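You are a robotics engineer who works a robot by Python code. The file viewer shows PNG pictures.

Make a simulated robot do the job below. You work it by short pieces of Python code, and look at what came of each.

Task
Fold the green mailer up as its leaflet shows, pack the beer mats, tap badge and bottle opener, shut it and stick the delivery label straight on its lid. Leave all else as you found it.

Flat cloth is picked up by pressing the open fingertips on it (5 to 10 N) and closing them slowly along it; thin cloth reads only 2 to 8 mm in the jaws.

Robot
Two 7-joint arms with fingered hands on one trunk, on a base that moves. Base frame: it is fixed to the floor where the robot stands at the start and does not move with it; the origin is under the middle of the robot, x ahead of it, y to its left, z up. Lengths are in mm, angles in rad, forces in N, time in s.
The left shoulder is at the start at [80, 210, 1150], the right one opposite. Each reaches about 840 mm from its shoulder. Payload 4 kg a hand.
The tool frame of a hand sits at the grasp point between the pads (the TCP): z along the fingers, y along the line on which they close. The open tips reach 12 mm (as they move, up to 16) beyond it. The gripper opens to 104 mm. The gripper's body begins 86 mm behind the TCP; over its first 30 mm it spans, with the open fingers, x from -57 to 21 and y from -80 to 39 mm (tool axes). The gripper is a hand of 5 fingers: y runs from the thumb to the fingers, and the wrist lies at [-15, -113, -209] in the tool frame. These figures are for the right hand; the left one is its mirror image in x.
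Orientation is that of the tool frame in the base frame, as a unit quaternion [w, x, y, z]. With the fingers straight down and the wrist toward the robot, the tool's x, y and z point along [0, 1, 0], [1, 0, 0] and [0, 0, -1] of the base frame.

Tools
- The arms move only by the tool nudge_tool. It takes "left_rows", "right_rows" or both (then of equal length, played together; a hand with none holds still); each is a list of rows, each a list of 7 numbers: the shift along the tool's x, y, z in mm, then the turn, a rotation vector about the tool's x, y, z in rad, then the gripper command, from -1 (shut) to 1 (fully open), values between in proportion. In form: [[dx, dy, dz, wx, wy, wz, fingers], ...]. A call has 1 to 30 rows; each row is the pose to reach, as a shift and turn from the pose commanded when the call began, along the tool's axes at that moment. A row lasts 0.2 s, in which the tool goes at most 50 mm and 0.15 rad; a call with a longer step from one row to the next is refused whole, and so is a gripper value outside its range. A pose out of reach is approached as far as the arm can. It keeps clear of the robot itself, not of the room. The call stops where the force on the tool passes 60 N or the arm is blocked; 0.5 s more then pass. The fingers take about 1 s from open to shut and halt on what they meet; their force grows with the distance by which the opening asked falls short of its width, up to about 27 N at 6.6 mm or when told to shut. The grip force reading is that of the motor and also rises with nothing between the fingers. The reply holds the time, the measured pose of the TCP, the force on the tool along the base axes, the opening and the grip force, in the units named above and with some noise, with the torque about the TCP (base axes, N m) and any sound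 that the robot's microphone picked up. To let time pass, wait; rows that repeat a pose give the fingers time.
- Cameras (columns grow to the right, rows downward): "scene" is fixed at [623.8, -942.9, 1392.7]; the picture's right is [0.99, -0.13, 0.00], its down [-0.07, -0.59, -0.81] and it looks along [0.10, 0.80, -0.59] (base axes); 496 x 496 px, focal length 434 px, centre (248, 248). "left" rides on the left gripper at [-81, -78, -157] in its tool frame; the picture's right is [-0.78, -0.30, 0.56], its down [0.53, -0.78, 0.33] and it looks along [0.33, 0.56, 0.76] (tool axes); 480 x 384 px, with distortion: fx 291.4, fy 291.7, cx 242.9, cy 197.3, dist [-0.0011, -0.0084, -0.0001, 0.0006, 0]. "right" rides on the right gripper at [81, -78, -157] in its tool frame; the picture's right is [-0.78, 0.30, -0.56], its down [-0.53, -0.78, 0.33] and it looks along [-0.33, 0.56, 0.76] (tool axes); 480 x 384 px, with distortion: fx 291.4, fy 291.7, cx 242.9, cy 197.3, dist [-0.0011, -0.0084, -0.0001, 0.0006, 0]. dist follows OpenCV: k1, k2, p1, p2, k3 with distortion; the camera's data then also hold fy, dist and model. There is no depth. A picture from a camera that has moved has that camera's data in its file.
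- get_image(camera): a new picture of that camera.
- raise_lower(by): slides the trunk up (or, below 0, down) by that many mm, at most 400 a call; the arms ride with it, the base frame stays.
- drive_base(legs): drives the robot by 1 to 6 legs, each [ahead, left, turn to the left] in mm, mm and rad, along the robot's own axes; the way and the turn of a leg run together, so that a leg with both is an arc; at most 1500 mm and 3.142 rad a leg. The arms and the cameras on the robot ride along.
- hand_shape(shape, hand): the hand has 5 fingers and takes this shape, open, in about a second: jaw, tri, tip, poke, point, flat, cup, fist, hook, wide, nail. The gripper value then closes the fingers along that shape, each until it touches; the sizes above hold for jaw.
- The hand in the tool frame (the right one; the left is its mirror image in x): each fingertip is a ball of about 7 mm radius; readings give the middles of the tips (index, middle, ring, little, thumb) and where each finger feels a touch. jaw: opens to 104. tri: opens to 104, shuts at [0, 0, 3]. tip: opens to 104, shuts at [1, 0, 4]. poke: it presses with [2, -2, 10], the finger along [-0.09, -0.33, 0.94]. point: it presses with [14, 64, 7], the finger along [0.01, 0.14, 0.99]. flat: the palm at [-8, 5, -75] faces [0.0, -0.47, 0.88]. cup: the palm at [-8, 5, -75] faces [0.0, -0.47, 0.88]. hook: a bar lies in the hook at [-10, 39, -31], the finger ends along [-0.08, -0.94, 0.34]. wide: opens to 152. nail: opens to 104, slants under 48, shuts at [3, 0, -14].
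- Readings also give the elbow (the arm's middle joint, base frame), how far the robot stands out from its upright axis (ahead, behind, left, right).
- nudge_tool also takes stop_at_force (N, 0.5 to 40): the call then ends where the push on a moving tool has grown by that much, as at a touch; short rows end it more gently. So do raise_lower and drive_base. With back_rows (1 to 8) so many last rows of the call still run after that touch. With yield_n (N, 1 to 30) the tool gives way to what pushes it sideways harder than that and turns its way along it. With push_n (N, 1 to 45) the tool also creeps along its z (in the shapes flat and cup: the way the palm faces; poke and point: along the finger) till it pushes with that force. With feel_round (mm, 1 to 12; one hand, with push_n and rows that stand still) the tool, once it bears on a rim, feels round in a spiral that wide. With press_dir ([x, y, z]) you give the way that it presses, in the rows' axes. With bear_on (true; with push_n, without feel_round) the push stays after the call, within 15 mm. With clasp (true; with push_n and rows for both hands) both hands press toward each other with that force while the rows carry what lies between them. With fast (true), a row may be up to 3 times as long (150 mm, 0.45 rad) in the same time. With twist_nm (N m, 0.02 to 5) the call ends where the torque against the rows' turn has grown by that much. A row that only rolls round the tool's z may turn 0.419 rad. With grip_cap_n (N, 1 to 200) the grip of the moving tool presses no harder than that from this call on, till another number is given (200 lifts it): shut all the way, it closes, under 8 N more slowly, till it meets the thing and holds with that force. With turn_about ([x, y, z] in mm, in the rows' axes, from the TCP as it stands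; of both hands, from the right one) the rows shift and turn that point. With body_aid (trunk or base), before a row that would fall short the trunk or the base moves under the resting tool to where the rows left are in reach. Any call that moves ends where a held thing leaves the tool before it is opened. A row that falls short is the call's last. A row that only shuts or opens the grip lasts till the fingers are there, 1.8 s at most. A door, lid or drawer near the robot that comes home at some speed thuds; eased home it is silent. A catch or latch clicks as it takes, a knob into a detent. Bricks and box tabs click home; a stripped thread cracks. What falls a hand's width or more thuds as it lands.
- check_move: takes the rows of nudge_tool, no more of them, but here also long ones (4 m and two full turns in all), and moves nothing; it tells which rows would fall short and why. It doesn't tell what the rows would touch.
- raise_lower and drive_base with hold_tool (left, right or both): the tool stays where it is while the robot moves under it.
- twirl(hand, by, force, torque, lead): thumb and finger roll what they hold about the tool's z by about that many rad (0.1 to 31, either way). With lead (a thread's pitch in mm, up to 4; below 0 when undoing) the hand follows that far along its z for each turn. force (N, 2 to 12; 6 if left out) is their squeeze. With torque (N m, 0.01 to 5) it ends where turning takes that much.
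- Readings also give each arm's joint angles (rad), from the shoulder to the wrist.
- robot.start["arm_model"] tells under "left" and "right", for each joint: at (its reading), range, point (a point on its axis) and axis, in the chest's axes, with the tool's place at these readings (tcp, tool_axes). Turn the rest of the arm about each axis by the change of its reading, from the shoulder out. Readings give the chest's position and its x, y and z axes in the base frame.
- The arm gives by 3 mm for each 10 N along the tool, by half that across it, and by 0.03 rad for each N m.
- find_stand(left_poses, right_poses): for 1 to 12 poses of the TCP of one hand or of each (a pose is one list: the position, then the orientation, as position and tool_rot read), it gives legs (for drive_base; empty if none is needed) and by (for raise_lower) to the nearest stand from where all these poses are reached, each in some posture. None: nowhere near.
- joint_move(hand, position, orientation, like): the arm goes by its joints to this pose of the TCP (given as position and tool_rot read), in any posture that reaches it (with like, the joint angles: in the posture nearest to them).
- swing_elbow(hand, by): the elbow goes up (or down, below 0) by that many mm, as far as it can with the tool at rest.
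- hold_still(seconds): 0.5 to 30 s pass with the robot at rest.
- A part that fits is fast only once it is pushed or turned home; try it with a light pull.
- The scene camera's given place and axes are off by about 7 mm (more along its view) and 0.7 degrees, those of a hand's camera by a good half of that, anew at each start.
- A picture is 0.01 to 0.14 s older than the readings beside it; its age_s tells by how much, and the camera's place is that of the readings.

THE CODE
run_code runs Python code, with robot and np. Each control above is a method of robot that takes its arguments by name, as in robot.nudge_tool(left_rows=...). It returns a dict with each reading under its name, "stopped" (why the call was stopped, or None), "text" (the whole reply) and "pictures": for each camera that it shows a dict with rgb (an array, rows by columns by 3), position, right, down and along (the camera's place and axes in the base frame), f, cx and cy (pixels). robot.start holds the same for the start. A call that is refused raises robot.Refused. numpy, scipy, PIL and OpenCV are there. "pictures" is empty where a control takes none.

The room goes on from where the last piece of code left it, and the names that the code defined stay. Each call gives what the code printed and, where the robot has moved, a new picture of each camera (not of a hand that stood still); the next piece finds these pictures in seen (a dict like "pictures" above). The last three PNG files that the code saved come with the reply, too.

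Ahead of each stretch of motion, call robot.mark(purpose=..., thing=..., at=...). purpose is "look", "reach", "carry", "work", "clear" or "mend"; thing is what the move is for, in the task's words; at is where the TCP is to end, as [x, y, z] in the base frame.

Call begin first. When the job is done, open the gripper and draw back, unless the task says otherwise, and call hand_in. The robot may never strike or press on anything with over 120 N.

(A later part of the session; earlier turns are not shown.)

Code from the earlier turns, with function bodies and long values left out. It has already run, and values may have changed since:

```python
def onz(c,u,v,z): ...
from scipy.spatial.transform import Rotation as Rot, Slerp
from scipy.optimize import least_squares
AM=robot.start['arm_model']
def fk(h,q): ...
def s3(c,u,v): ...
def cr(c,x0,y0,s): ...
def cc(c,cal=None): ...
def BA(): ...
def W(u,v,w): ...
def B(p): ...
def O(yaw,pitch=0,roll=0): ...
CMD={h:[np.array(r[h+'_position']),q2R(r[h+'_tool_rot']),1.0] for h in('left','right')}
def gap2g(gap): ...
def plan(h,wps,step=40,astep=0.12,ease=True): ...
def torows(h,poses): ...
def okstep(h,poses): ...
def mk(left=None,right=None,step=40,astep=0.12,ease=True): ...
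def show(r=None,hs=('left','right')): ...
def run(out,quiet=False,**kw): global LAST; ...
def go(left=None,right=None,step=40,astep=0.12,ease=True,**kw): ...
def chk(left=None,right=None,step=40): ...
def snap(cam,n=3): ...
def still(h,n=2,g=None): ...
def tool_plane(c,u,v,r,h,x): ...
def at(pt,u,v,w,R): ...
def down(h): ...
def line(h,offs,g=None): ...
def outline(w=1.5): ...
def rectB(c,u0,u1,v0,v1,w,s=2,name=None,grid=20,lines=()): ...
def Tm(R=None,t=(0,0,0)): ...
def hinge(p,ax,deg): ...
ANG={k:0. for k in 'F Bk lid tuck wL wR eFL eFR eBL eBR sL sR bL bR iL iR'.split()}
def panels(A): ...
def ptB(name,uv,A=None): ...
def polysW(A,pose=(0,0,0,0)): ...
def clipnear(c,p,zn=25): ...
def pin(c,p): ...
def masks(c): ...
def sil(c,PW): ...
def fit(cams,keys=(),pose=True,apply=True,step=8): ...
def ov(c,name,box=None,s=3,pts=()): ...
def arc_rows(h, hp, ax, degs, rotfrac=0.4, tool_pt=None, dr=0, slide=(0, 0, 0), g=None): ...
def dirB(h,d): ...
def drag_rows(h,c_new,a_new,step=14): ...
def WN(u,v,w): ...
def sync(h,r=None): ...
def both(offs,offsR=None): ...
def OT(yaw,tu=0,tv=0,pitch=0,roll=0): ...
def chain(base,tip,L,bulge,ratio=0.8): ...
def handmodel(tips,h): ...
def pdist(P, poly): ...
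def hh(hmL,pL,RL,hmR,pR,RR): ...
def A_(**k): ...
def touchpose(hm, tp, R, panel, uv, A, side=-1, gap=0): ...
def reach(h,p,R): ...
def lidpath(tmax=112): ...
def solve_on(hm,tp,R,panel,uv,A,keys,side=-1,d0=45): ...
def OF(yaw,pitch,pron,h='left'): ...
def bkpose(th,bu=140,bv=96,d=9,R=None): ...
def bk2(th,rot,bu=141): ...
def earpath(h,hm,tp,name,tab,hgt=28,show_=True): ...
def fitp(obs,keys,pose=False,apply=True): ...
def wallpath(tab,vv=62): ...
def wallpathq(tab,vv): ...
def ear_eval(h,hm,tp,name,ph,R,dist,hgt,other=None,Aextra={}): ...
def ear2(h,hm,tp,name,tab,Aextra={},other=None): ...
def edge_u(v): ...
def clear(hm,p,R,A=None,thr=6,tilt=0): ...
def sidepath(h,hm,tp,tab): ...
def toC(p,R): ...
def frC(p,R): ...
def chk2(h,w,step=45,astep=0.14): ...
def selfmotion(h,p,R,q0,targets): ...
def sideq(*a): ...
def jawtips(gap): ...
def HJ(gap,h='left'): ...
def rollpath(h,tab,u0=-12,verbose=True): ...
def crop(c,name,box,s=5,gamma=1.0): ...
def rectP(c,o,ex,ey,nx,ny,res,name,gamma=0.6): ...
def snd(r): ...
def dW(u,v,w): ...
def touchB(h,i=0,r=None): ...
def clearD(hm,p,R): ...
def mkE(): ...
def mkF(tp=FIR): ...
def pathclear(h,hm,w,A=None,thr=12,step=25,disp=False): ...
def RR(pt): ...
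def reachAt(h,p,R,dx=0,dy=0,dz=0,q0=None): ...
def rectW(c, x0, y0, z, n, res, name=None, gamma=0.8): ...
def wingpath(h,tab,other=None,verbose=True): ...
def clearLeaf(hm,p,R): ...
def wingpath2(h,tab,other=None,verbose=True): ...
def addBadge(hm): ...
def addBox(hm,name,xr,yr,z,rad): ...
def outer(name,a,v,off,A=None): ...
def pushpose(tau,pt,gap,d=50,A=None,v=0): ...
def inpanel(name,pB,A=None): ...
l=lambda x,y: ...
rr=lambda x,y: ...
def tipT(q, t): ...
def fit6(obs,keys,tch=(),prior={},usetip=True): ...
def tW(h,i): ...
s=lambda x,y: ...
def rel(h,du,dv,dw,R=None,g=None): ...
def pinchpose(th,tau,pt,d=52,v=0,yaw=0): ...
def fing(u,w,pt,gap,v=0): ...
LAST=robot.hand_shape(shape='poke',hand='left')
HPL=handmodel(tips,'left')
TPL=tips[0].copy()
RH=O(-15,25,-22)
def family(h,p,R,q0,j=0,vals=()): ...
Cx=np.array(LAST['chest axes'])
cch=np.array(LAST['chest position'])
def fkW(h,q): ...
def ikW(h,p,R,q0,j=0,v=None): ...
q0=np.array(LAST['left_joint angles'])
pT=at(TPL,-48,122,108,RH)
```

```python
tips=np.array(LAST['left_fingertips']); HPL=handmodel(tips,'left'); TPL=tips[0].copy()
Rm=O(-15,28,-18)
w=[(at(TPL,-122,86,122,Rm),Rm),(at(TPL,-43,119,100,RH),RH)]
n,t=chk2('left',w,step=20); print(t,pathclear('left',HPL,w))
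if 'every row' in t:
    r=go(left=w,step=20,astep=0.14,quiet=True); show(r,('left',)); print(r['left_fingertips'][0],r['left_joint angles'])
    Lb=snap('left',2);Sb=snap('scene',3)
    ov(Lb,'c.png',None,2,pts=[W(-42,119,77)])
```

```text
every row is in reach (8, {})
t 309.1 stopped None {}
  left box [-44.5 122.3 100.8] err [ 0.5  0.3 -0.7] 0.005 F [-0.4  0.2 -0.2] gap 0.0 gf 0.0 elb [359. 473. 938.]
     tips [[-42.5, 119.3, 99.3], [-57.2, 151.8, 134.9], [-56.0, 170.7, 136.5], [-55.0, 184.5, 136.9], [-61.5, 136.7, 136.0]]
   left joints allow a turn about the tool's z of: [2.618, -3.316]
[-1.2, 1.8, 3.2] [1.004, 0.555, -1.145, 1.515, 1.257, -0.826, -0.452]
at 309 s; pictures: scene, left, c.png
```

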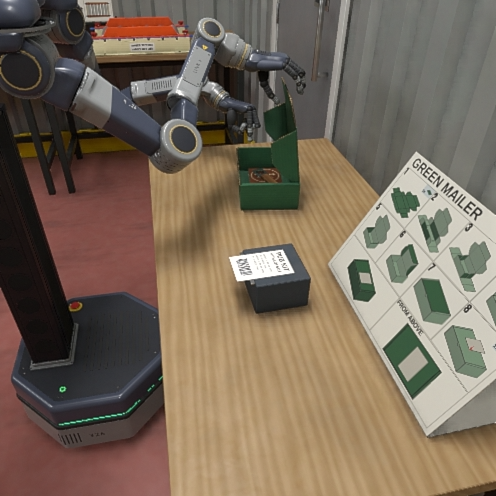

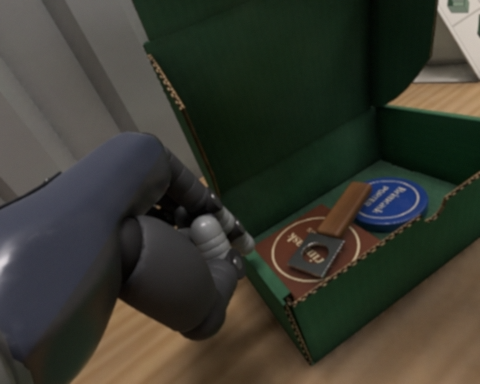

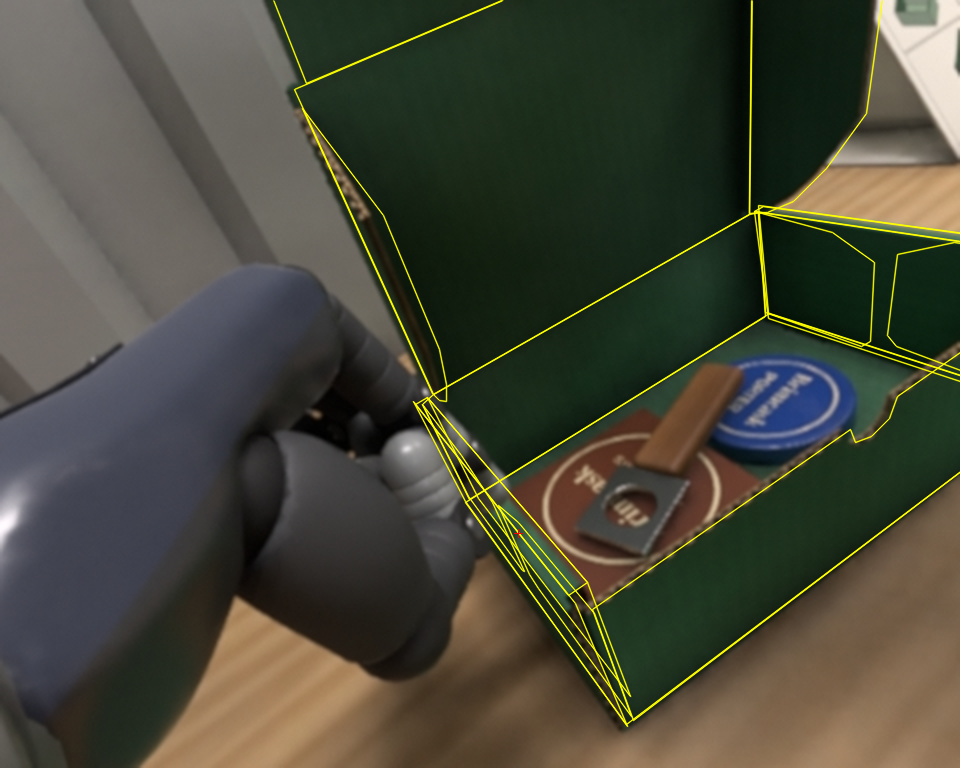

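```python
robot.mark(purpose='work',thing='hold the green mailer by its left wall',at=at(TPL,-42,120,80,RH).tolist())
r=go(left=[(at(TPL,-42,120,78,RH),RH)],step=4,stop_at_force=4,quiet=True); show(r,('left',)); print(touchB('left',0))
if r['stopped']:
    r=go(left=[rel('left',0,0,-4)],step=2,quiet=True); show(r,('left',)); print(touchB('left',0),r['left_fingertips'][0])
```

```text
t 311.1 stopped stopped in row 7 (left hand): the force on the tool changed by as much as was asked; the commanded pose now lies on the row's line, as far along as the tool got {'left_touch': [[-3.3, -0.9, 8.6], None, None, None, None]}
  left box [-43.5 122.2  83.8] err [0. 0. 0.] 0.0 F [-0.1 -0.5  0.3] gap 0.0 gf 0.0 elb [358. 468. 936.]
     tips [[-41.5, 119.3, 82.3], [-56.3, 151.8, 117.8], [-55.1, 170.8, 119.4], [-54.2, 184.6, 119.8], [-60.6, 136.7, 119.0]]
   left_touch: [[-3.3, -0.9, 8.6], -, -, -, -] | left joints allow a turn about the tool's z of: [2.443, -3.316] | stopped in row 7 (left hand): the force on the tool changed by as much as was asked; the commanded pose now lies on the row's line, as far along as the tool got
[-43.2 115.6  77.3]
t 311.8 stopped None {'left_touch': [[-2.2, 1.2, 9.2], None, None, None, None]}
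  left box [-44.  122.8  83.1] err [-0.4  0.6  3.3] 0.006 F [ 0.1 -0.7  5.1] gap 0.0 gf 0.1 elb [355. 468. 933.]
     tips [[-43.3, 119.5, 81.8], [-56.9, 152.4, 117.0], [-55.7, 171.4, 118.6], [-54.9, 185.2, 119.0], [-61.2, 137.3, 118.2]]
   left_touch: [[-2.2, 1.2, 9.2], -, -, -, -] | left joints allow a turn about the tool's z of: [2.443, -3.316]
[-41.1 116.4  76.6] [-2.1, 0.8, 2.8]
at 312 s; pictures: scene, left
```

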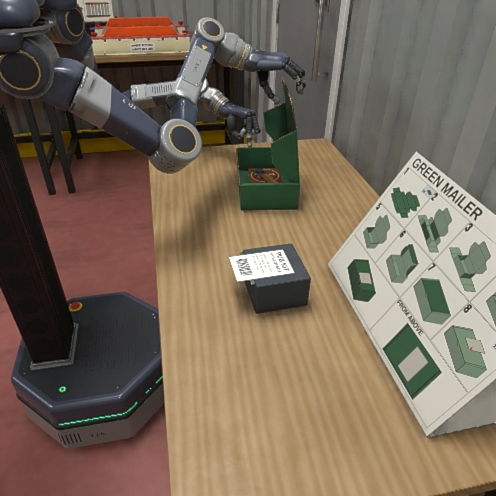

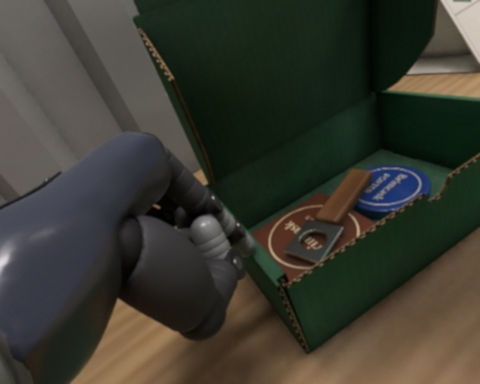

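```python
p,R,A=pinchpose(7.7,7.4,28,49)
robot.mark(purpose='reach',thing='tuck flap of the green mailer',at=p.tolist())
o=mk(left=[rel('left',0,0,-6)],right=[(p,R,gap2g(10))],step=8)
o['left']+= [o['left'][-1]]*2; o['right']+=[(p,R,-1.0)]*2
r=run(o,grip_cap_n=16); print(touchB('left',0),[touchB('right',i) for i in range(5)])
```

```text
resync left [-0.1  0.7  9.8]
t 315.0 stopped None {'left_touch': [[-1.3, 3.9, 11.1], None, None, None, None], 'right_touch': [[5.0, -0.7, 2.9], [-11.2, -1.1, 2.5], [-27.1, -0.4, 0.8], [-43.1, 1.5, -13.0], [0.1, -4.4, 4.2]]}
  left box [-43.7 122.9  83.6] err [-1.1  1.2  4.5] 0.0 F [-3.6  0.  17.1] gap 0.0 gf 0.1 elb [356. 464. 934.]
     tips [[-42.2, 119.3, 82.3], [-56.9, 152.8, 117.2], [-55.8, 171.7, 118.7], [-54.9, 185.5, 119.0], [-61.3, 137.6, 118.4]]
  right box [ 38.6   0.4 273.9] err [-1.7  0.5  0.4] 0.007 F [ 0.1  0.4 -0.2] gap 0.0 gf 16.0 elb [ 584.  -74. 1026.]
     tips [[44.5, 5.6, 273.0], [43.1, -10.0, 272.8], [43.6, -26.9, 275.7], [39.4, -42.2, 287.6], [31.9, 0.4, 266.9]]
   left_mean force: [-3.92, 0.85, 17.43] | left_touch: [[-1.3, 3.9, 11.1], -, -, -, -] | right_mean force: [0.22, 0.15, -0.07] | right_touch: [[5.0, -0.7, 2.9], [-11.2, -1.1, 2.5], [-27.1, -0.4, 0.8], [-43.1, 1.5, -13.0], [0.1, -4.4, 4.2]] | left joints allow a turn about the tool's z of: [2.443, -3.316] | right joints allow a turn about the tool's z of: [2.094, -2.967]
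[-37.5 115.7  76.5] [array([ 39.3,   5.4, 271. ]), array([ 38.9, -10.8, 271.2]), array([ 38.8, -26.7, 273.1]), array([ 34.1, -42.7, 286.2]), array([ 36.7,   0.4, 268.1])]
at 315 s; pictures: scene, right
```

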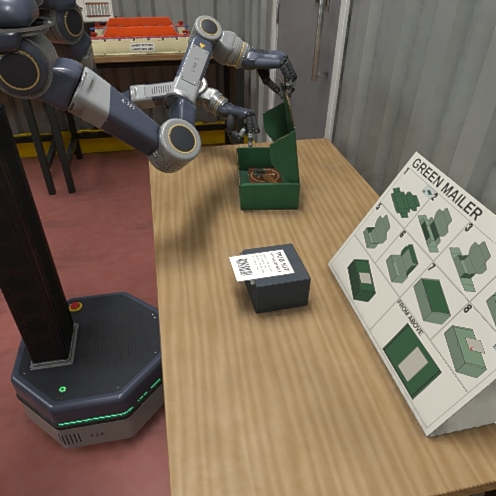

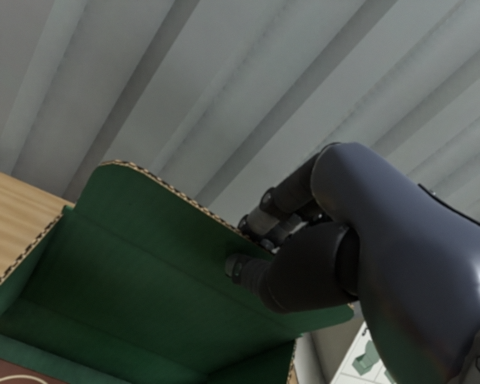

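```python
CMD['left']=list(o['left'][-1])
FP=[(7,16,37),(7,27,47),(6,45,60),(6,65,70),(5,85,79),(5,100,86)]
w=[pinchpose(a,b,c,49)[:2] for a,b,c in FP]
n,t=chk2('right',w,step=10,astep=0.1); print(n,t,[hh(HPL,*CMD['left'][:2],HJ(3,'right'),*x)[2] for x in w])
if 'every row' in t:
    robot.mark(purpose='work',thing='fold the tuck flap of the green mailer',at=w[-1][0].tolist())
    r=go(right=w[:4],step=8,astep=0.08); print(touchB('left',0),[touchB('right',i) for i in range(5)],r['right_torque'])
    Sb=snap('scene',4);Rb=snap('right',2);Lb=snap('left',2)
    ANG['lid']=4.5;ANG['tuck']=62
    fit([Sb,Rb,Lb],['lid','tuck'],pose=True,apply=True,step=6)
    ov(Sb,'a.png',(200,70,400,270),5);ov(Lb,'c.png',None,2);ov(Rb,'b.png',None,2)
```

```text
12 every row is in reach [128, 92, 49, 23, 28, 48]
t 317.8 stopped None {'left_touch': [[-0.9, 4.1, 9.7], None, None, None, None], 'right_touch': [[5.7, 0.3, 3.8], [-10.9, -0.2, 2.8], [-28.7, -0.3, -1.6], [-42.7, 2.3, -13.0], [-0.3, -3.7, 2.5]]}
  left box [-43.3 122.9  83.2] err [0.3 0.6 9.4] 0.016 F [-1.9  0.5 16.9] gap 0.0 gf 0.1 elb [356. 464. 934.]
     tips [[-42.2, 119.0, 82.1], [-56.5, 152.7, 116.8], [-55.3, 171.6, 118.2], [-54.5, 185.5, 118.6], [-60.8, 137.6, 118.0]]
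  right box [  6.4   0.  245.5] err [-3.1  0.3  4.7] 0.014 F [-3.   0.3  6.3] gap 0.0 gf 15.8 elb [ 516. -123.  960.]
     tips [[11.4, 6.0, 247.7], [11.8, -10.9, 249.0], [8.0, -27.7, 250.7], [-3.4, -41.9, 255.9], [5.1, 0.2, 237.5]]
   left_touch: [[-0.9, 4.1, 9.7], -, -, -, -] | right_touch: [[5.7, 0.3, 3.8], [-10.9, -0.2, 2.8], [-28.7, -0.3, -1.6], [-42.7, 2.3, -13.0], [-0.3, -3.7, 2.5]] | right joints allow a turn about the tool's z of: [1.92, -2.094]
[-37.2 116.6  77.2] [array([ 10.1,   5.8, 244.5]), array([  9.1, -10.8, 244.4]), array([  5. , -28.7, 245.9]), array([ -4.7, -42.7, 252.2]), array([  7.5,  -0.3, 241.2])] [-0.2, 0.03, 0.05]
fit 23561 -> 22813 pose [-0.1  0.7 -0. ] {'lid': np.float64(6.6), 'tuck': np.float64(58.5)}
at 318 s; pictures: scene, right, a.png, c.png, b.png
```

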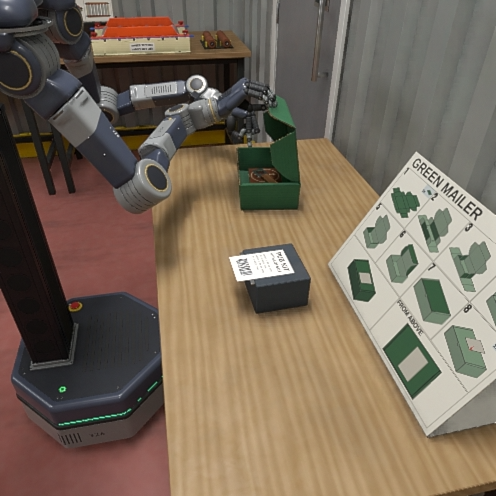

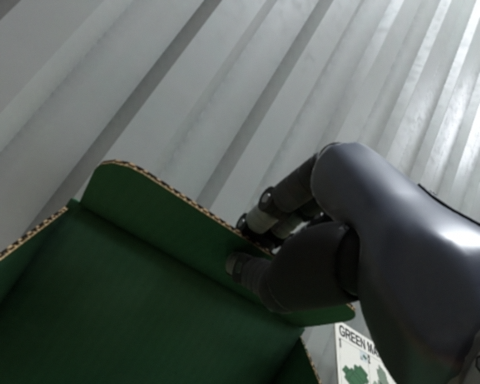

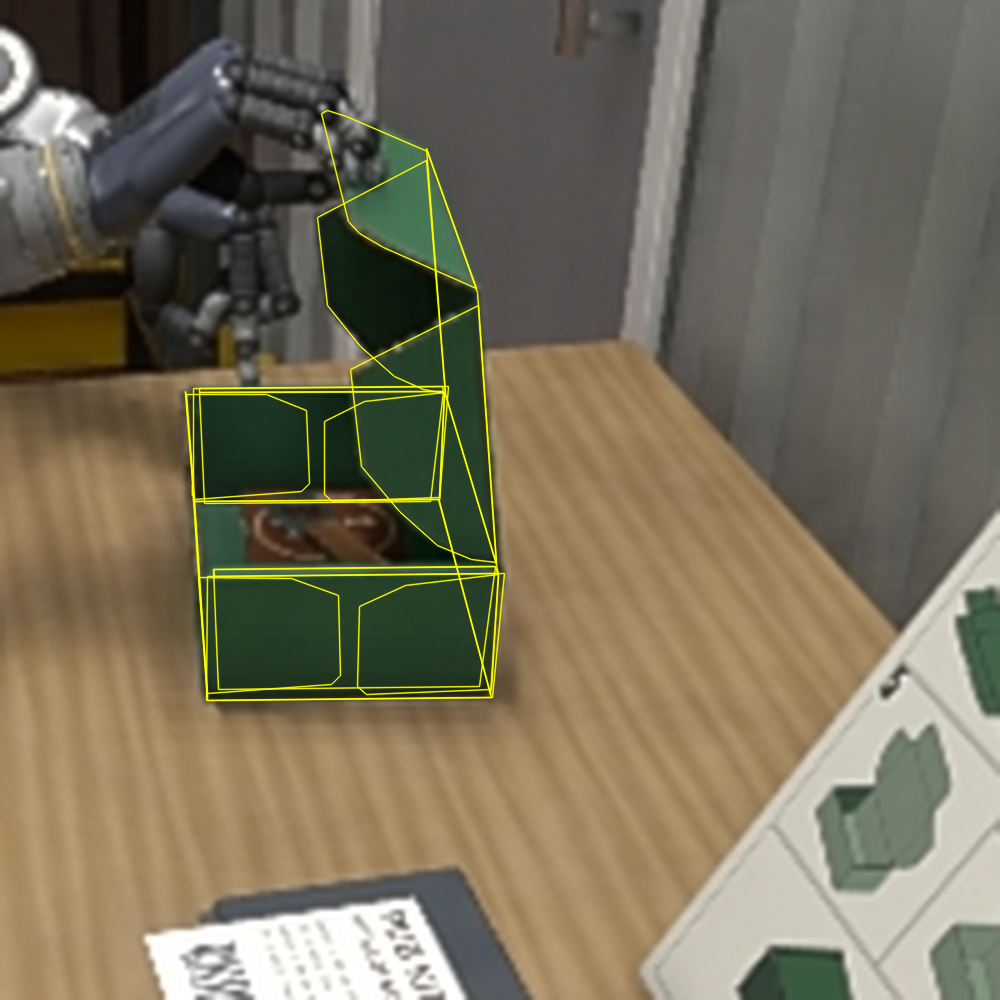

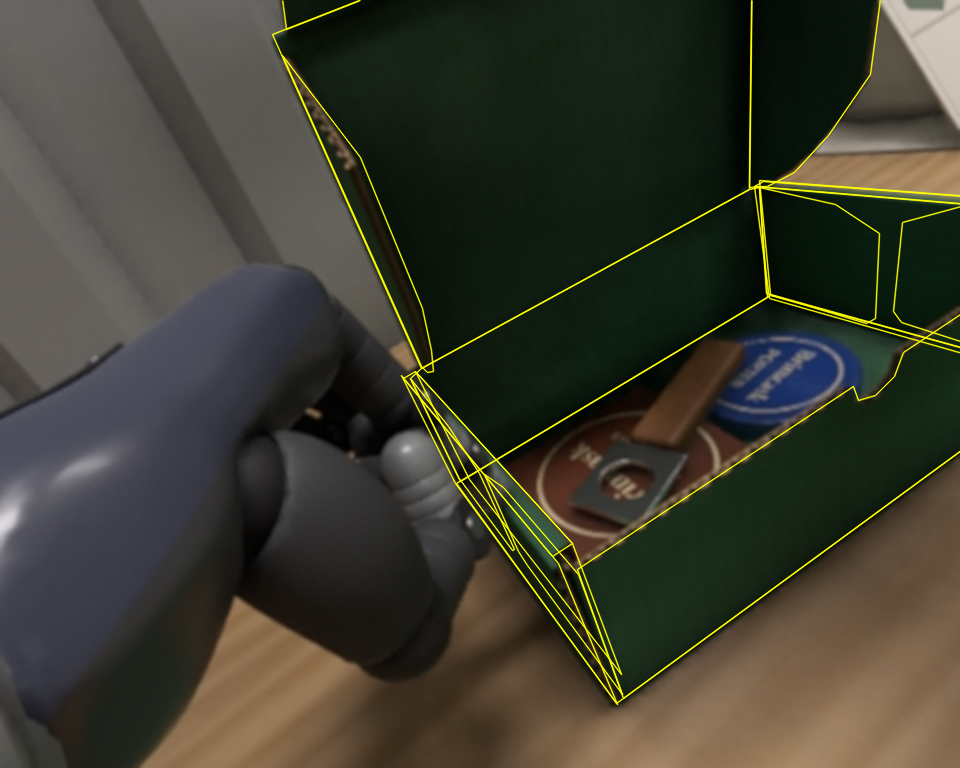

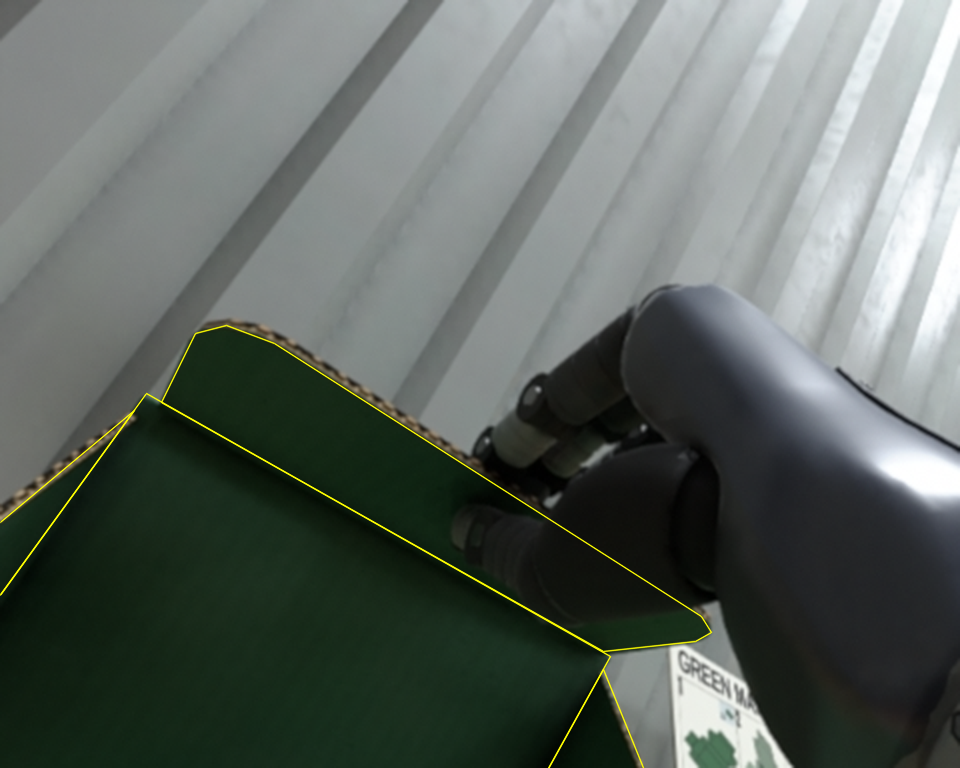

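```python
w=[pinchpose(a,b,c,48)[:2] for a,b,c in [(5,85,79),(5,102,88)]]
r=go(right=w,step=8,astep=0.08); print(touchB('left',0),[touchB('right',i) for i in range(5)],r['right_torque'])
Sb=snap('scene',4);Rb=snap('right',2);Lb=snap('left',2)
ANG['lid']=5.5;ANG['tuck']=95
fit([Sb,Rb,Lb],['lid','tuck'],pose=False,apply=True,step=6)
ov(Sb,'a.png',(200,70,400,270),5);ov(Rb,'b.png',None,2)
```

```text
t 319.4 stopped None {'left_touch': [[-1.8, 3.4, 9.9], None, None, None, None], 'right_touch': [[5.9, 0.4, 5.4], [-11.6, 0.3, 4.5], [-26.7, -1.0, 0.9], None, [0.2, -3.9, 1.5]]}
  left box [-43.9 121.6  82.4] err [-0.5  0.1  8.6] 0.016 F [-0.2  1.2 16.9] gap 0.0 gf 0.0 elb [354. 464. 931.]
     tips [[-42.9, 117.8, 81.3], [-57.1, 151.5, 116.0], [-56.0, 170.4, 117.4], [-55.1, 184.2, 117.8], [-61.4, 136.4, 117.2]]
  right box [ 10.8   0.5 213.7] err [-1.5  0.6  3.7] 0.013 F [-1.1 -0.2  4.6] gap 0.0 gf 15.8 elb [ 522. -103.  959.]
     tips [[14.5, 6.6, 218.5], [14.7, -11.0, 219.4], [11.1, -26.1, 217.6], [-1.2, -41.7, 218.9], [14.0, -0.1, 205.5]]
   left_touch: [[-1.8, 3.4, 9.9], -, -, -, -] | right_touch: [[5.9, 0.4, 5.4], [-11.6, 0.3, 4.5], [-26.7, -1.0, 0.9], -, [0.2, -3.9, 1.5]] | right joints allow a turn about the tool's z of: [1.222, -5.236]
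[-38.8 114.6  76.3] [array([ 16.2,   6.4, 214. ]), array([ 15.4, -11.1, 213.9]), array([ 11.9, -26.2, 212.6]), None, array([ 12.2,   0.7, 209.8])] [-0.04, -0.1, -0.01]
fit 22952 -> 22447 pose [0 0 0] {'lid': np.float64(2.9), 'tuck': np.float64(100.9)}
at 319 s; pictures: scene, right, a.png, b.png
```

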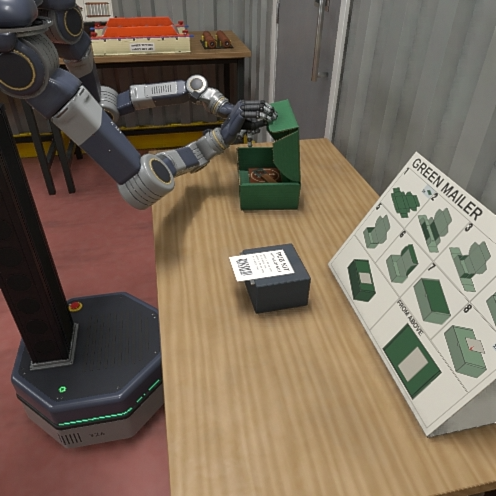

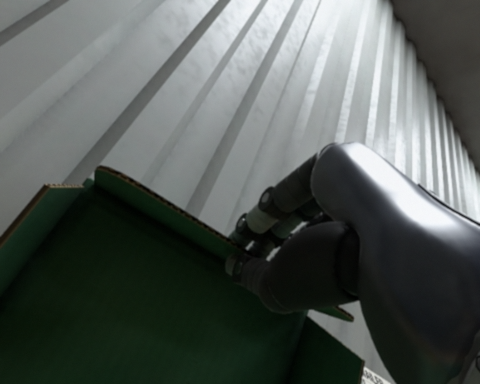

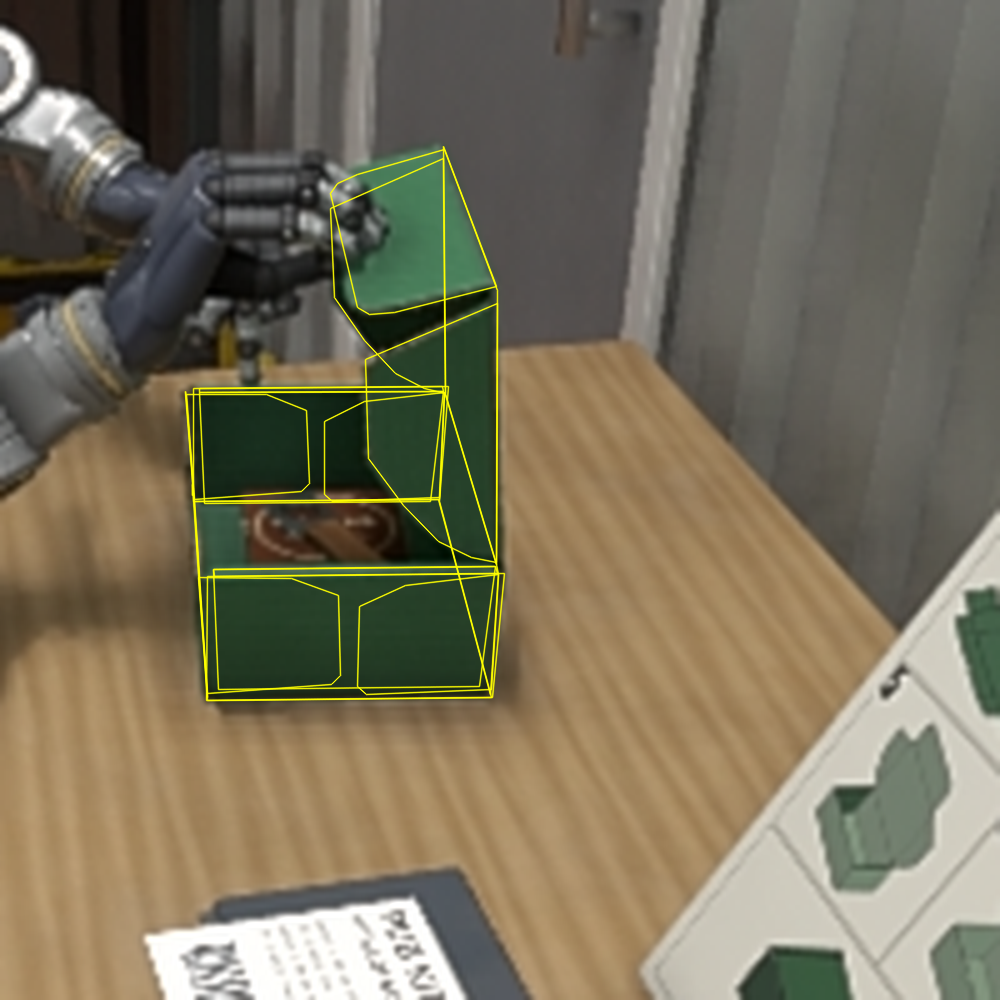

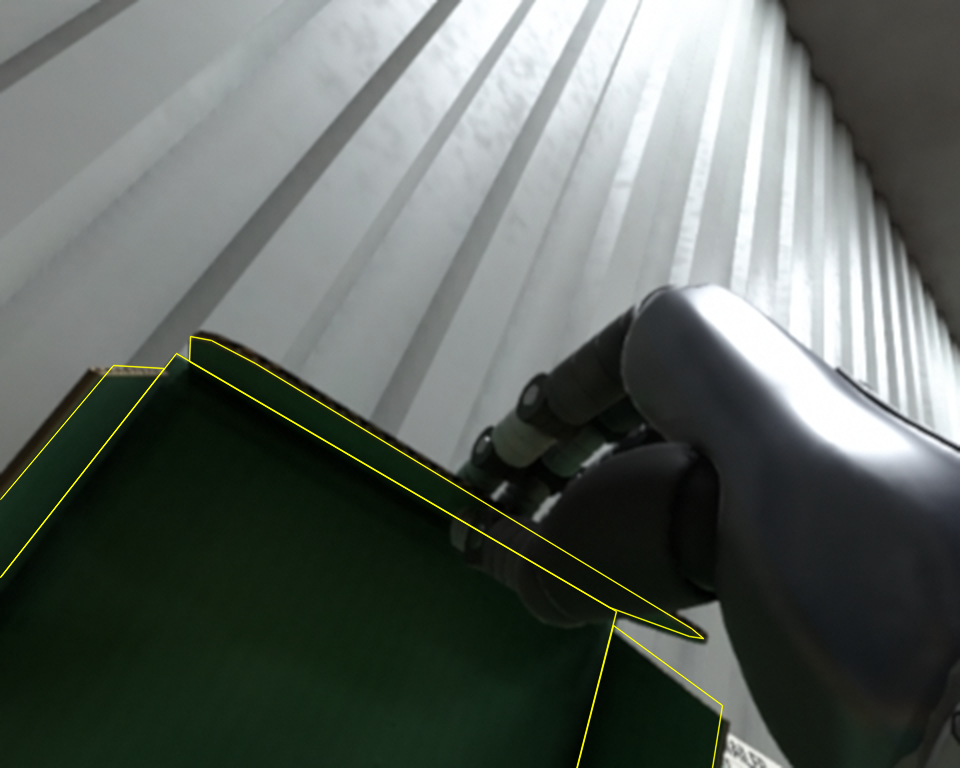

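```python
def T_(u,v,w,pt,gap): return (W(u,v,w),O(0,pt),gap2g(gap))
w=[T_(3,2,232,76,26),T_(0,10,238,50,75),T_(13,18,233,22,104),T_(23,24,221,0,104),T_(19,25,211,-11,104)]
Ar=dict(ANG);Ar['lid']=6;
for tau in(60,70,80):
    Ar['tuck']=tau; o=mk(right=w,step=20,astep=0.13)['right']
    print(tau,[min([(v[1],k,v[0]) for k,v in clear(HJ((g+1)*52,'right'),p,R,Ar,thr=40).items()]) for p,R,g in o[1:]])
print([hh(HPL,*CMD['left'][:2],HJ((g+1)*52,'right'),p,R)[2] for p,R,g in o])
print(chk2('right',w,step=20,astep=0.13))
```

```text
60 [(-3.5, 'tuck', 'little'), (6.6, 'tuck', 'index'), (14.3, 'tuck', 'middle'), (20.7, 'tuck', 'middle'), (25.1, 'tuck', 'middle'), (26.0, 'tuck', 'middle'), (26.0, 'tuck', 'middle'), (24.7, 'tuck', 'middle'), (21.7, 'tuck', 'middle'), (17.9, 'lid', 'middle'), (17.2, 'lid', 'middle'), (16.9, 'lid', 'middle'), (12.1, 'lid', 'middle'), (8.4, 'lid', 'middle')]
70 [(6.0, 'tuck', 'middle'), (15.1, 'tuck', 'middle'), (22.3, 'tuck', 'middle'), (26.5, 'tuck', 'thumb'), (30.9, 'tuck', 'thumb'), (30.7, 'tuck', 'middle'), (28.8, 'tuck', 'middle'), (25.4, 'tuck', 'middle'), (21.7, 'tuck', 'middle'), (17.9, 'lid', 'middle'), (17.2, 'lid', 'middle'), (16.9, 'lid', 'middle'), (12.1, 'lid', 'middle'), (8.4, 'lid', 'middle')]
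80 [(5.2, 'tuck', 'thumb'), (8.2, 'tuck', 'thumb'), (11.3, 'tuck', 'thumb'), (14.9, 'tuck', 'thumb'), (19.9, 'tuck', 'thumb'), (22.4, 'tuck', 'thumb'), (23.8, 'tuck', 'thumb'), (24.3, 'tuck', 'thumb'), (21.7, 'tuck', 'middle'), (17.9, 'lid', 'middle'), (17.2, 'lid', 'middle'), (16.1, 'tuck', 'thumb'), (12.1, 'lid', 'middle'), (8.4, 'lid', 'middle')]
[39, 20, 16, 22, 34, 51, 69, 88, 107, 120, 120, 120, 120, 119, 119]
(15, 'every row is in reach')
at 319 s; pictures: scene
```

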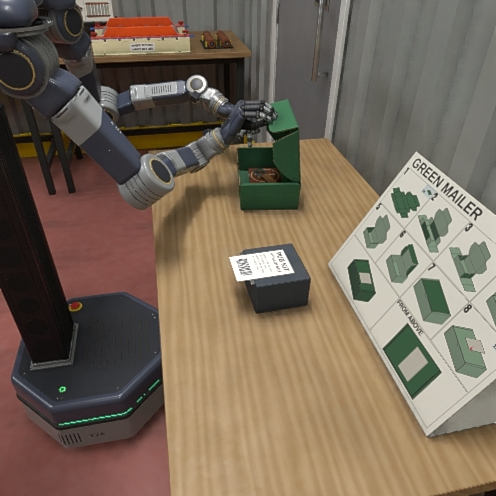

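```python
w=[T_(3,-1,232,76,28),T_(0,2,238,50,75),T_(13,14,233,22,104),T_(23,23,221,0,104),T_(20,25,211,-11,104)]
robot.mark(purpose='reach',thing='lid of the green mailer',at=w[-1][0].tolist())
r=go(right=w,step=20,astep=0.12,grip_cap_n=200)
Sb=snap('scene',4);Rb=snap('right',2);Lb=snap('left',2)
ANG['lid']=6;ANG['tuck']=70
fit([Sb,Rb,Lb],['lid','tuck','wL','wR'],pose=True,apply=True,step=6)
ov(Sb,'a.png',(200,70,400,270),5);ov(Lb,'c.png',None,2);ov(Rb,'b.png',None,2)
```

```text
t 323.1 stopped None {'left_touch': [[-4.2, 0.3, 10.3], None, None, None, None]}
  left box [-40.7 123.6  83.5] err [2.8 1.9 9.7] 0.018 F [ 4.7  1.3 17.7] gap 0.0 gf 0.2 elb [355. 463. 934.]
     tips [[-43.7, 120.9, 81.7], [-54.2, 153.4, 117.2], [-53.2, 172.3, 118.6], [-52.4, 186.1, 119.0], [-58.4, 138.3, 118.3]]
  right box [ 20.3  24.2 210.8] err [ 0.3 -0.9 -0.2] 0.005 F [-0.1  1.7 -0.4] gap 96.7 gf 0.1 elb [ 600.  -20. 1073.]
     tips [[76.2, 30.3, 196.8], [76.8, 13.4, 195.1], [79.1, -2.9, 199.1], [76.5, -17.6, 217.1], [-38.0, 23.7, 221.2]]
   left_touch: [[-4.2, 0.3, 10.3], -, -, -, -] | right joints allow a turn about the tool's z of: [0.873, -1.745]
fit 32979 -> 29299 pose [0.6 0.2 0.3] {'lid': np.float64(2.9), 'tuck': np.float64(66.3), 'wL': np.float64(92.9), 'wR': np.float64(94.8)}
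at 324 s; pictures: scene, right, a.png, c.png, b.png
```

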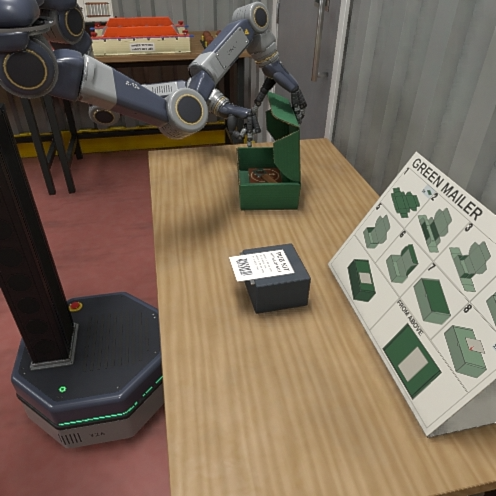

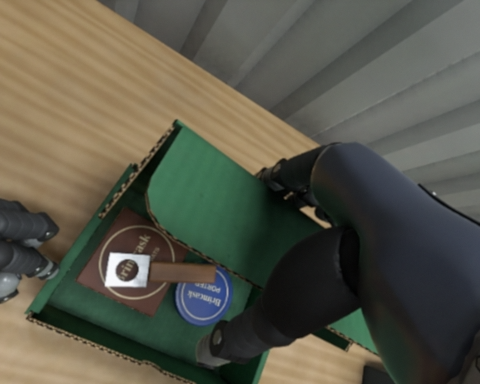

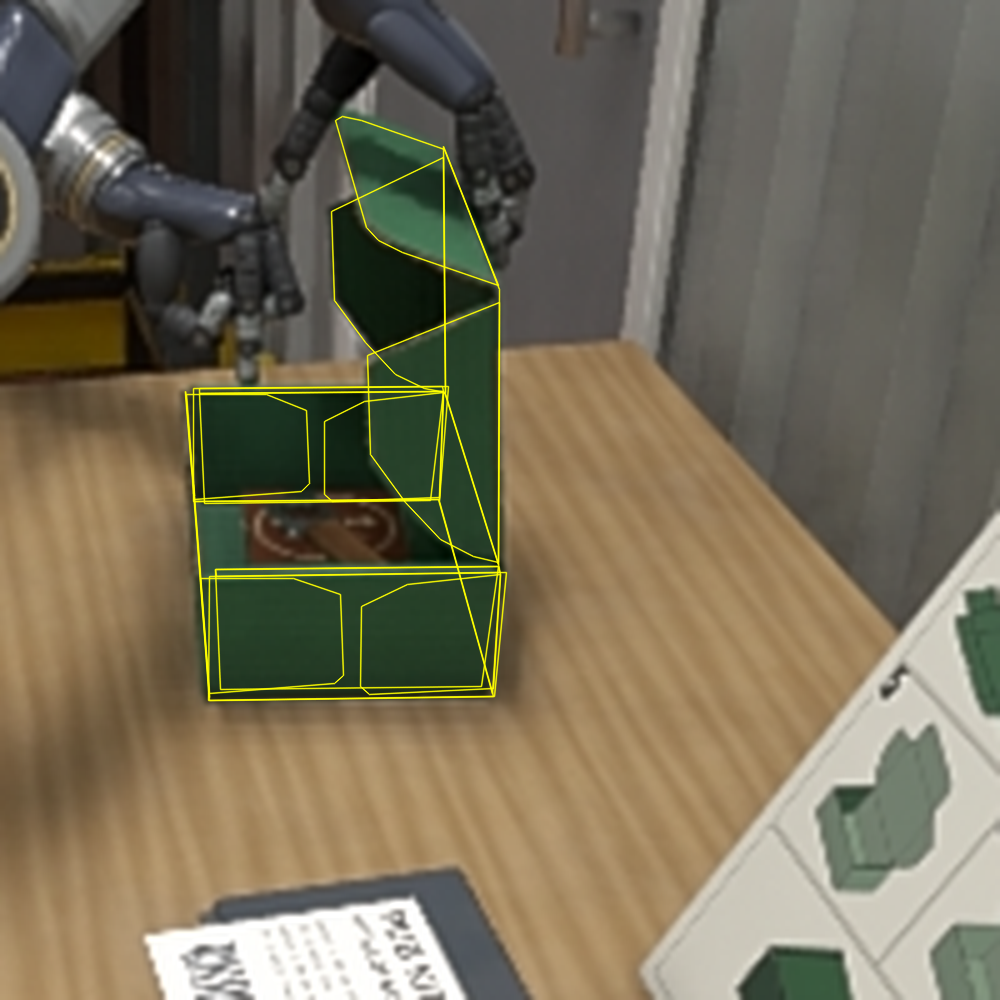

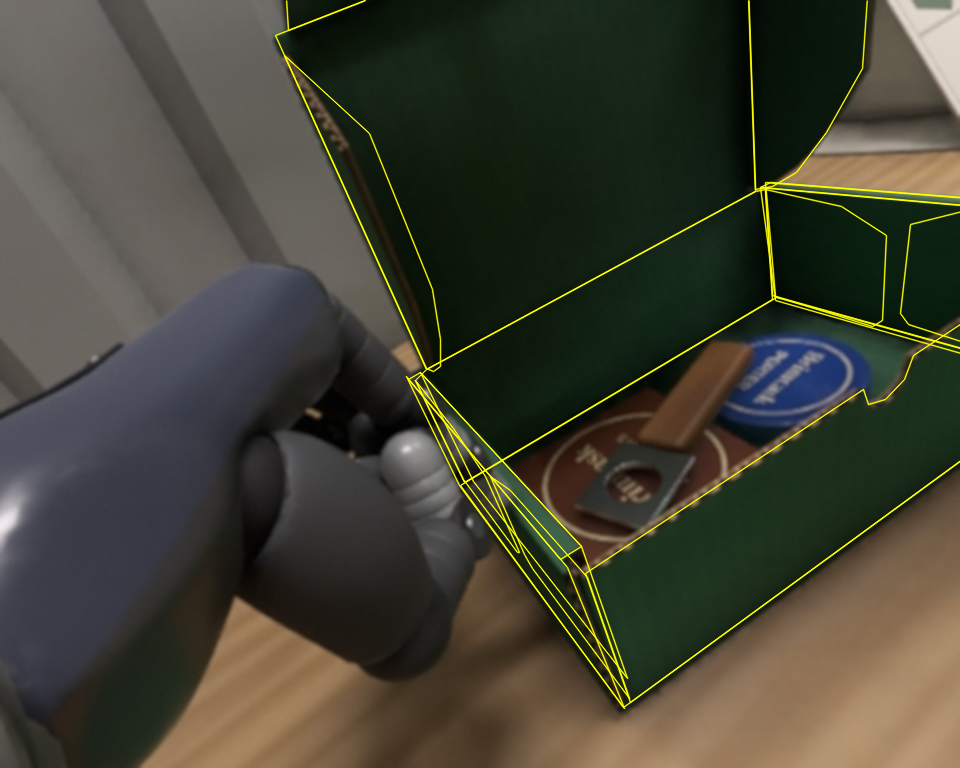

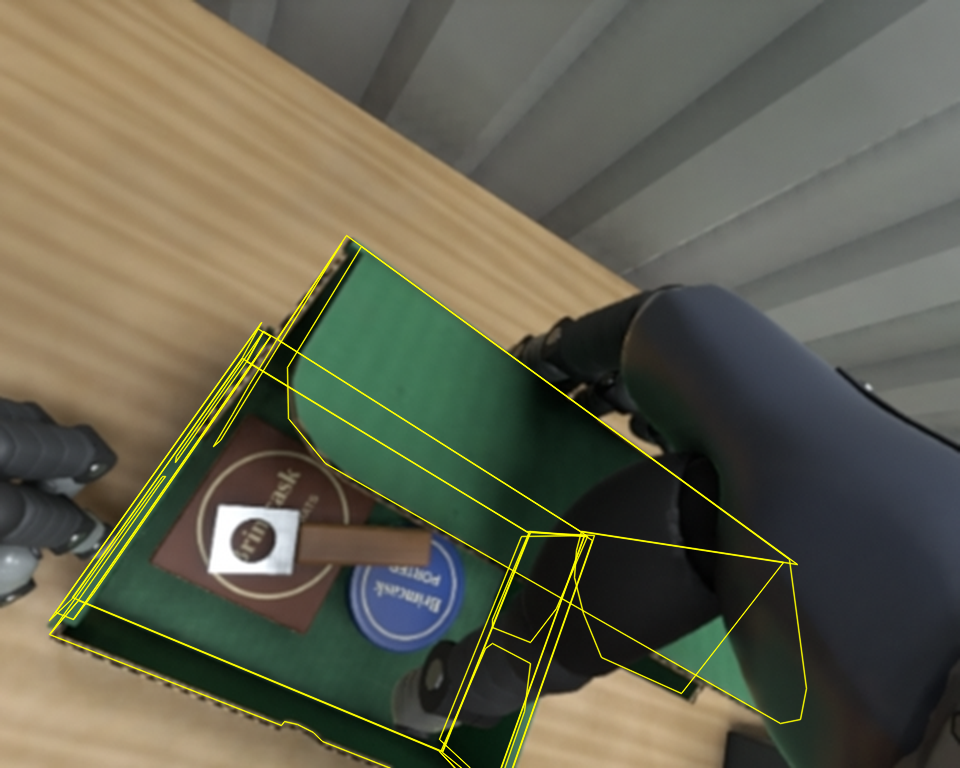

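```python
ANG['wL']=88;ANG['wR']=90
c=cc(Rb)
for nm,(x,y),z in[('mat FL',(153,565),14),('mat FR',(305,632),14),('mat BL',(255,412),14),('badge front',(400,650),12),('badge right',(464,590),12),('opener FL',(209,573),20),('opener end',(431,550),28)]:
    print(nm,np.round(B(onz(c,x/2-.5,y/2-.5,782+z))))
c=cc(Lb)
for nm,(x,y),z in[('mat BL',(513,465),14),('mat BR',(655,390),14)]:
    print(nm,np.round(B(onz(c,x/2-.5,y/2-.5,782+z))))
print(touchB('left',0))
def cuppose(th,tau,a=45,d=40,v=25,gap=None,pt=None,pen=0):
    A=dict(ANG);A['lid']=th-(A['Bk']-90);A['tuck']=tau
    F=outer('lid',301.5-a,v,8.4-pen,A); T=outer('tuck',301.5+d,v,8.4,A); y=F-T
    g=np.linalg.norm(y)-14.6 if gap is None else gap; p=np.degrees(np.arctan2(y[2],y[0])) if pt is None else pt; R=O(0,p)
    return (at([0,g/2+7.3,3.5],*F,R),R,gap2g(g)),A,g,p
for th,tau,a,gap,pt in[(10,66,30,97,-13),(20,66,36,97,-16),(32,66,42,92,-18),(42,66,45,None,None),(48,80,45,None,None),(54,92,45,None,None),(59,99,45,None,None),(66,99,45,None,None),(70,99,45,None,None)]:
    P,A,g,p=cuppose(th,tau,a,gap=gap,pt=pt); print(th,tau,np.round(B(P[0])),round(g),round(p),reachAt('right',*P[:2])[:2],clear(HJ(g,'right'),*P[:2],A,thr=10),hh(HPL,*CMD['left'][:2],HJ(g,'right'),*P[:2]),np.round(ptB('tuck',(369,0),A)))
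```

```text
mat FL [-48.  95.  14.]
mat FR [-47.   4.  14.]
mat BL [49. 95. 14.]
badge front [-34. -56.  12.]
badge right [ 17. -81.  12.]
opener FL [-40.  69.  20.]
opener end [ 27. -40.  28.]
mat BL [51. 92. 14.]
mat BR [43.  4. 14.]
[-39.1 115.2  76.5]
10 66 [  9.  25. 210.] 97 -13 (0, 0.32) {'lid': ('middle', -1.4, '-'), 'tuck': ('little', 7.2, '-')} ('palm', 'thumb', 119) [-17.   0. 239.]
20 66 [ -9.  25. 203.] 97 -16 (0, 0.29) {'lid': ('middle', -1.4, '-')} ('palm', 'thumb', 117) [-44.   0. 220.]
32 66 [-25.  25. 190.] 92 -18 (0, 0.34) {'lid': ('middle', -1.5, '-'), 'tuck': ('thumb', 4.0, '-')} ('indexP', 'index', 103) [-71.   0. 192.]
42 66 [-26.  25. 173.] 66 -17 (0, 0.36) {'lid': ('middle', -1.5, '-'), 'tuck': ('thumb', -0.1, '-')} ('indexP', 'index', 92) [-90.   0. 165.]
48 80 [-35.  25. 158.] 61 -4 (0, 0.33) {'lid': ('middle', -1.5, '-'), 'tuck': ('thumb', -0.1, '-')} ('indexP', 'index', 87) [-90.   0. 133.]
54 92 [-41.  25. 142.] 57 7 (0, 0.41) {'lid': ('middle', -1.5, '-'), 'tuck': ('thumb', -0.2, '-')} ('cam', 'cam', 63) [-84.   0. 107.]
59 99 [-44.  25. 130.] 53 15 (0, 0.51) {'lid': ('middle', -1.5, '-'), 'tuck': ('thumb', -0.2, '-')} ('cam', 'cam', 31) [-79.   0.  89.]
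66 99 [-50.  25. 115.] 53 22 (0, 0.57) {'lid': ('middle', -1.5, '-'), 'tuck': ('thumb', -0.2, '-')} ('cam', 'cam', 4) [-79.   0.  71.]
70 99 [-53.  25. 107.] 53 26 (0, 0.67) {'F': ('thumb', 5.1, '+'), 'lid': ('middle', -1.5, '-'), 'tuck': ('thumb', -0.2, '-')} ('cam', 'cam', -4) [-79.   0.  60.]
at 324 s; pictures: none, as the robot has not moved
```

```python
w=[cuppose(3,66,28,v=12,gap=100,pt=-11)[0],cuppose(10,66,30,v=8,gap=100,pt=-13)[0],cuppose(21,66,36,v=8,gap=100,pt=-16)[0],cuppose(33,66,42,v=8,gap=98,pt=-18)[0]]
n,t=chk2('right',w,step=10); print(t)
if 'every row' in t:
    robot.mark(purpose='work',thing='shut the lid of the green mailer',at=cuppose(88,90,45,v=8,gap=60,pt=14)[0][0].tolist())
    r=go(right=w,step=9,stop_at_force=9); print(touchB('left',0),[touchB('right',i) for i in range(5)])
    Sb=snap('scene',4);Rb=snap('right',2);Lb=snap('left',2)
    ANG['lid']=30
    fit([Sb,Rb,Lb],['Bk','lid','tuck'],pose=True,apply=True,step=4)
    ov(Sb,'a.png',(200,70,400,270),5);crop(Lb,'c.png',(0,0,480,384),2,0.7);ov(Rb,'b.png',None,2)
```

```text
every row is in reach
t 329.1 stopped None {'left_touch': [[-4.8, -0.8, 9.9], None, None, None, None], 'right_touch': [[5.8, 51.9, 7.7], [-11.6, 51.5, 8.1], None, None, None]}
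  left box [-40.7 123.6  83.5] err [2.8 1.9 9.7] 0.017 F [ 5.2  1.2 18.3] gap 0.0 gf 0.2 elb [355. 463. 934.]
     tips [[-43.6, 120.9, 81.7], [-54.0, 153.5, 117.1], [-52.9, 172.4, 118.5], [-52.0, 186.2, 118.9], [-58.2, 138.4, 118.3]]
  right box [-27.9   9.7 192.3] err [1.4 1.6 1.9] 0.007 F [1.9 0.7 1.6] gap 93.8 gf 0.1 elb [ 587.  -26. 1044.]
     tips [[24.6, 15.4, 173.1], [24.6, -0.9, 172.4], [25.1, -17.2, 175.6], [30.2, -32.6, 192.5], [-83.4, 10.1, 207.9]]
   left_touch: [[-4.8, -0.8, 9.9], -, -, -, -] | right_touch: [[5.8, 51.9, 7.7], [-11.6, 51.5, 8.1], -, -, -] | right joints allow a turn about the tool's z of: [1.047, -1.92]
[-40.4 115.1  76.5] [array([ 19.2,  15.3, 169.2]), array([ 18.6,  -2.1, 169. ]), None, None, None]
fit 20947 -> 18934 pose [-1.7  0.8 -0.1] {'Bk': np.float64(92.5), 'lid': np.float64(28.3), 'tuck': np.float64(57.4)}
at 329 s; pictures: scene, right, a.png, c.png, b.png
```

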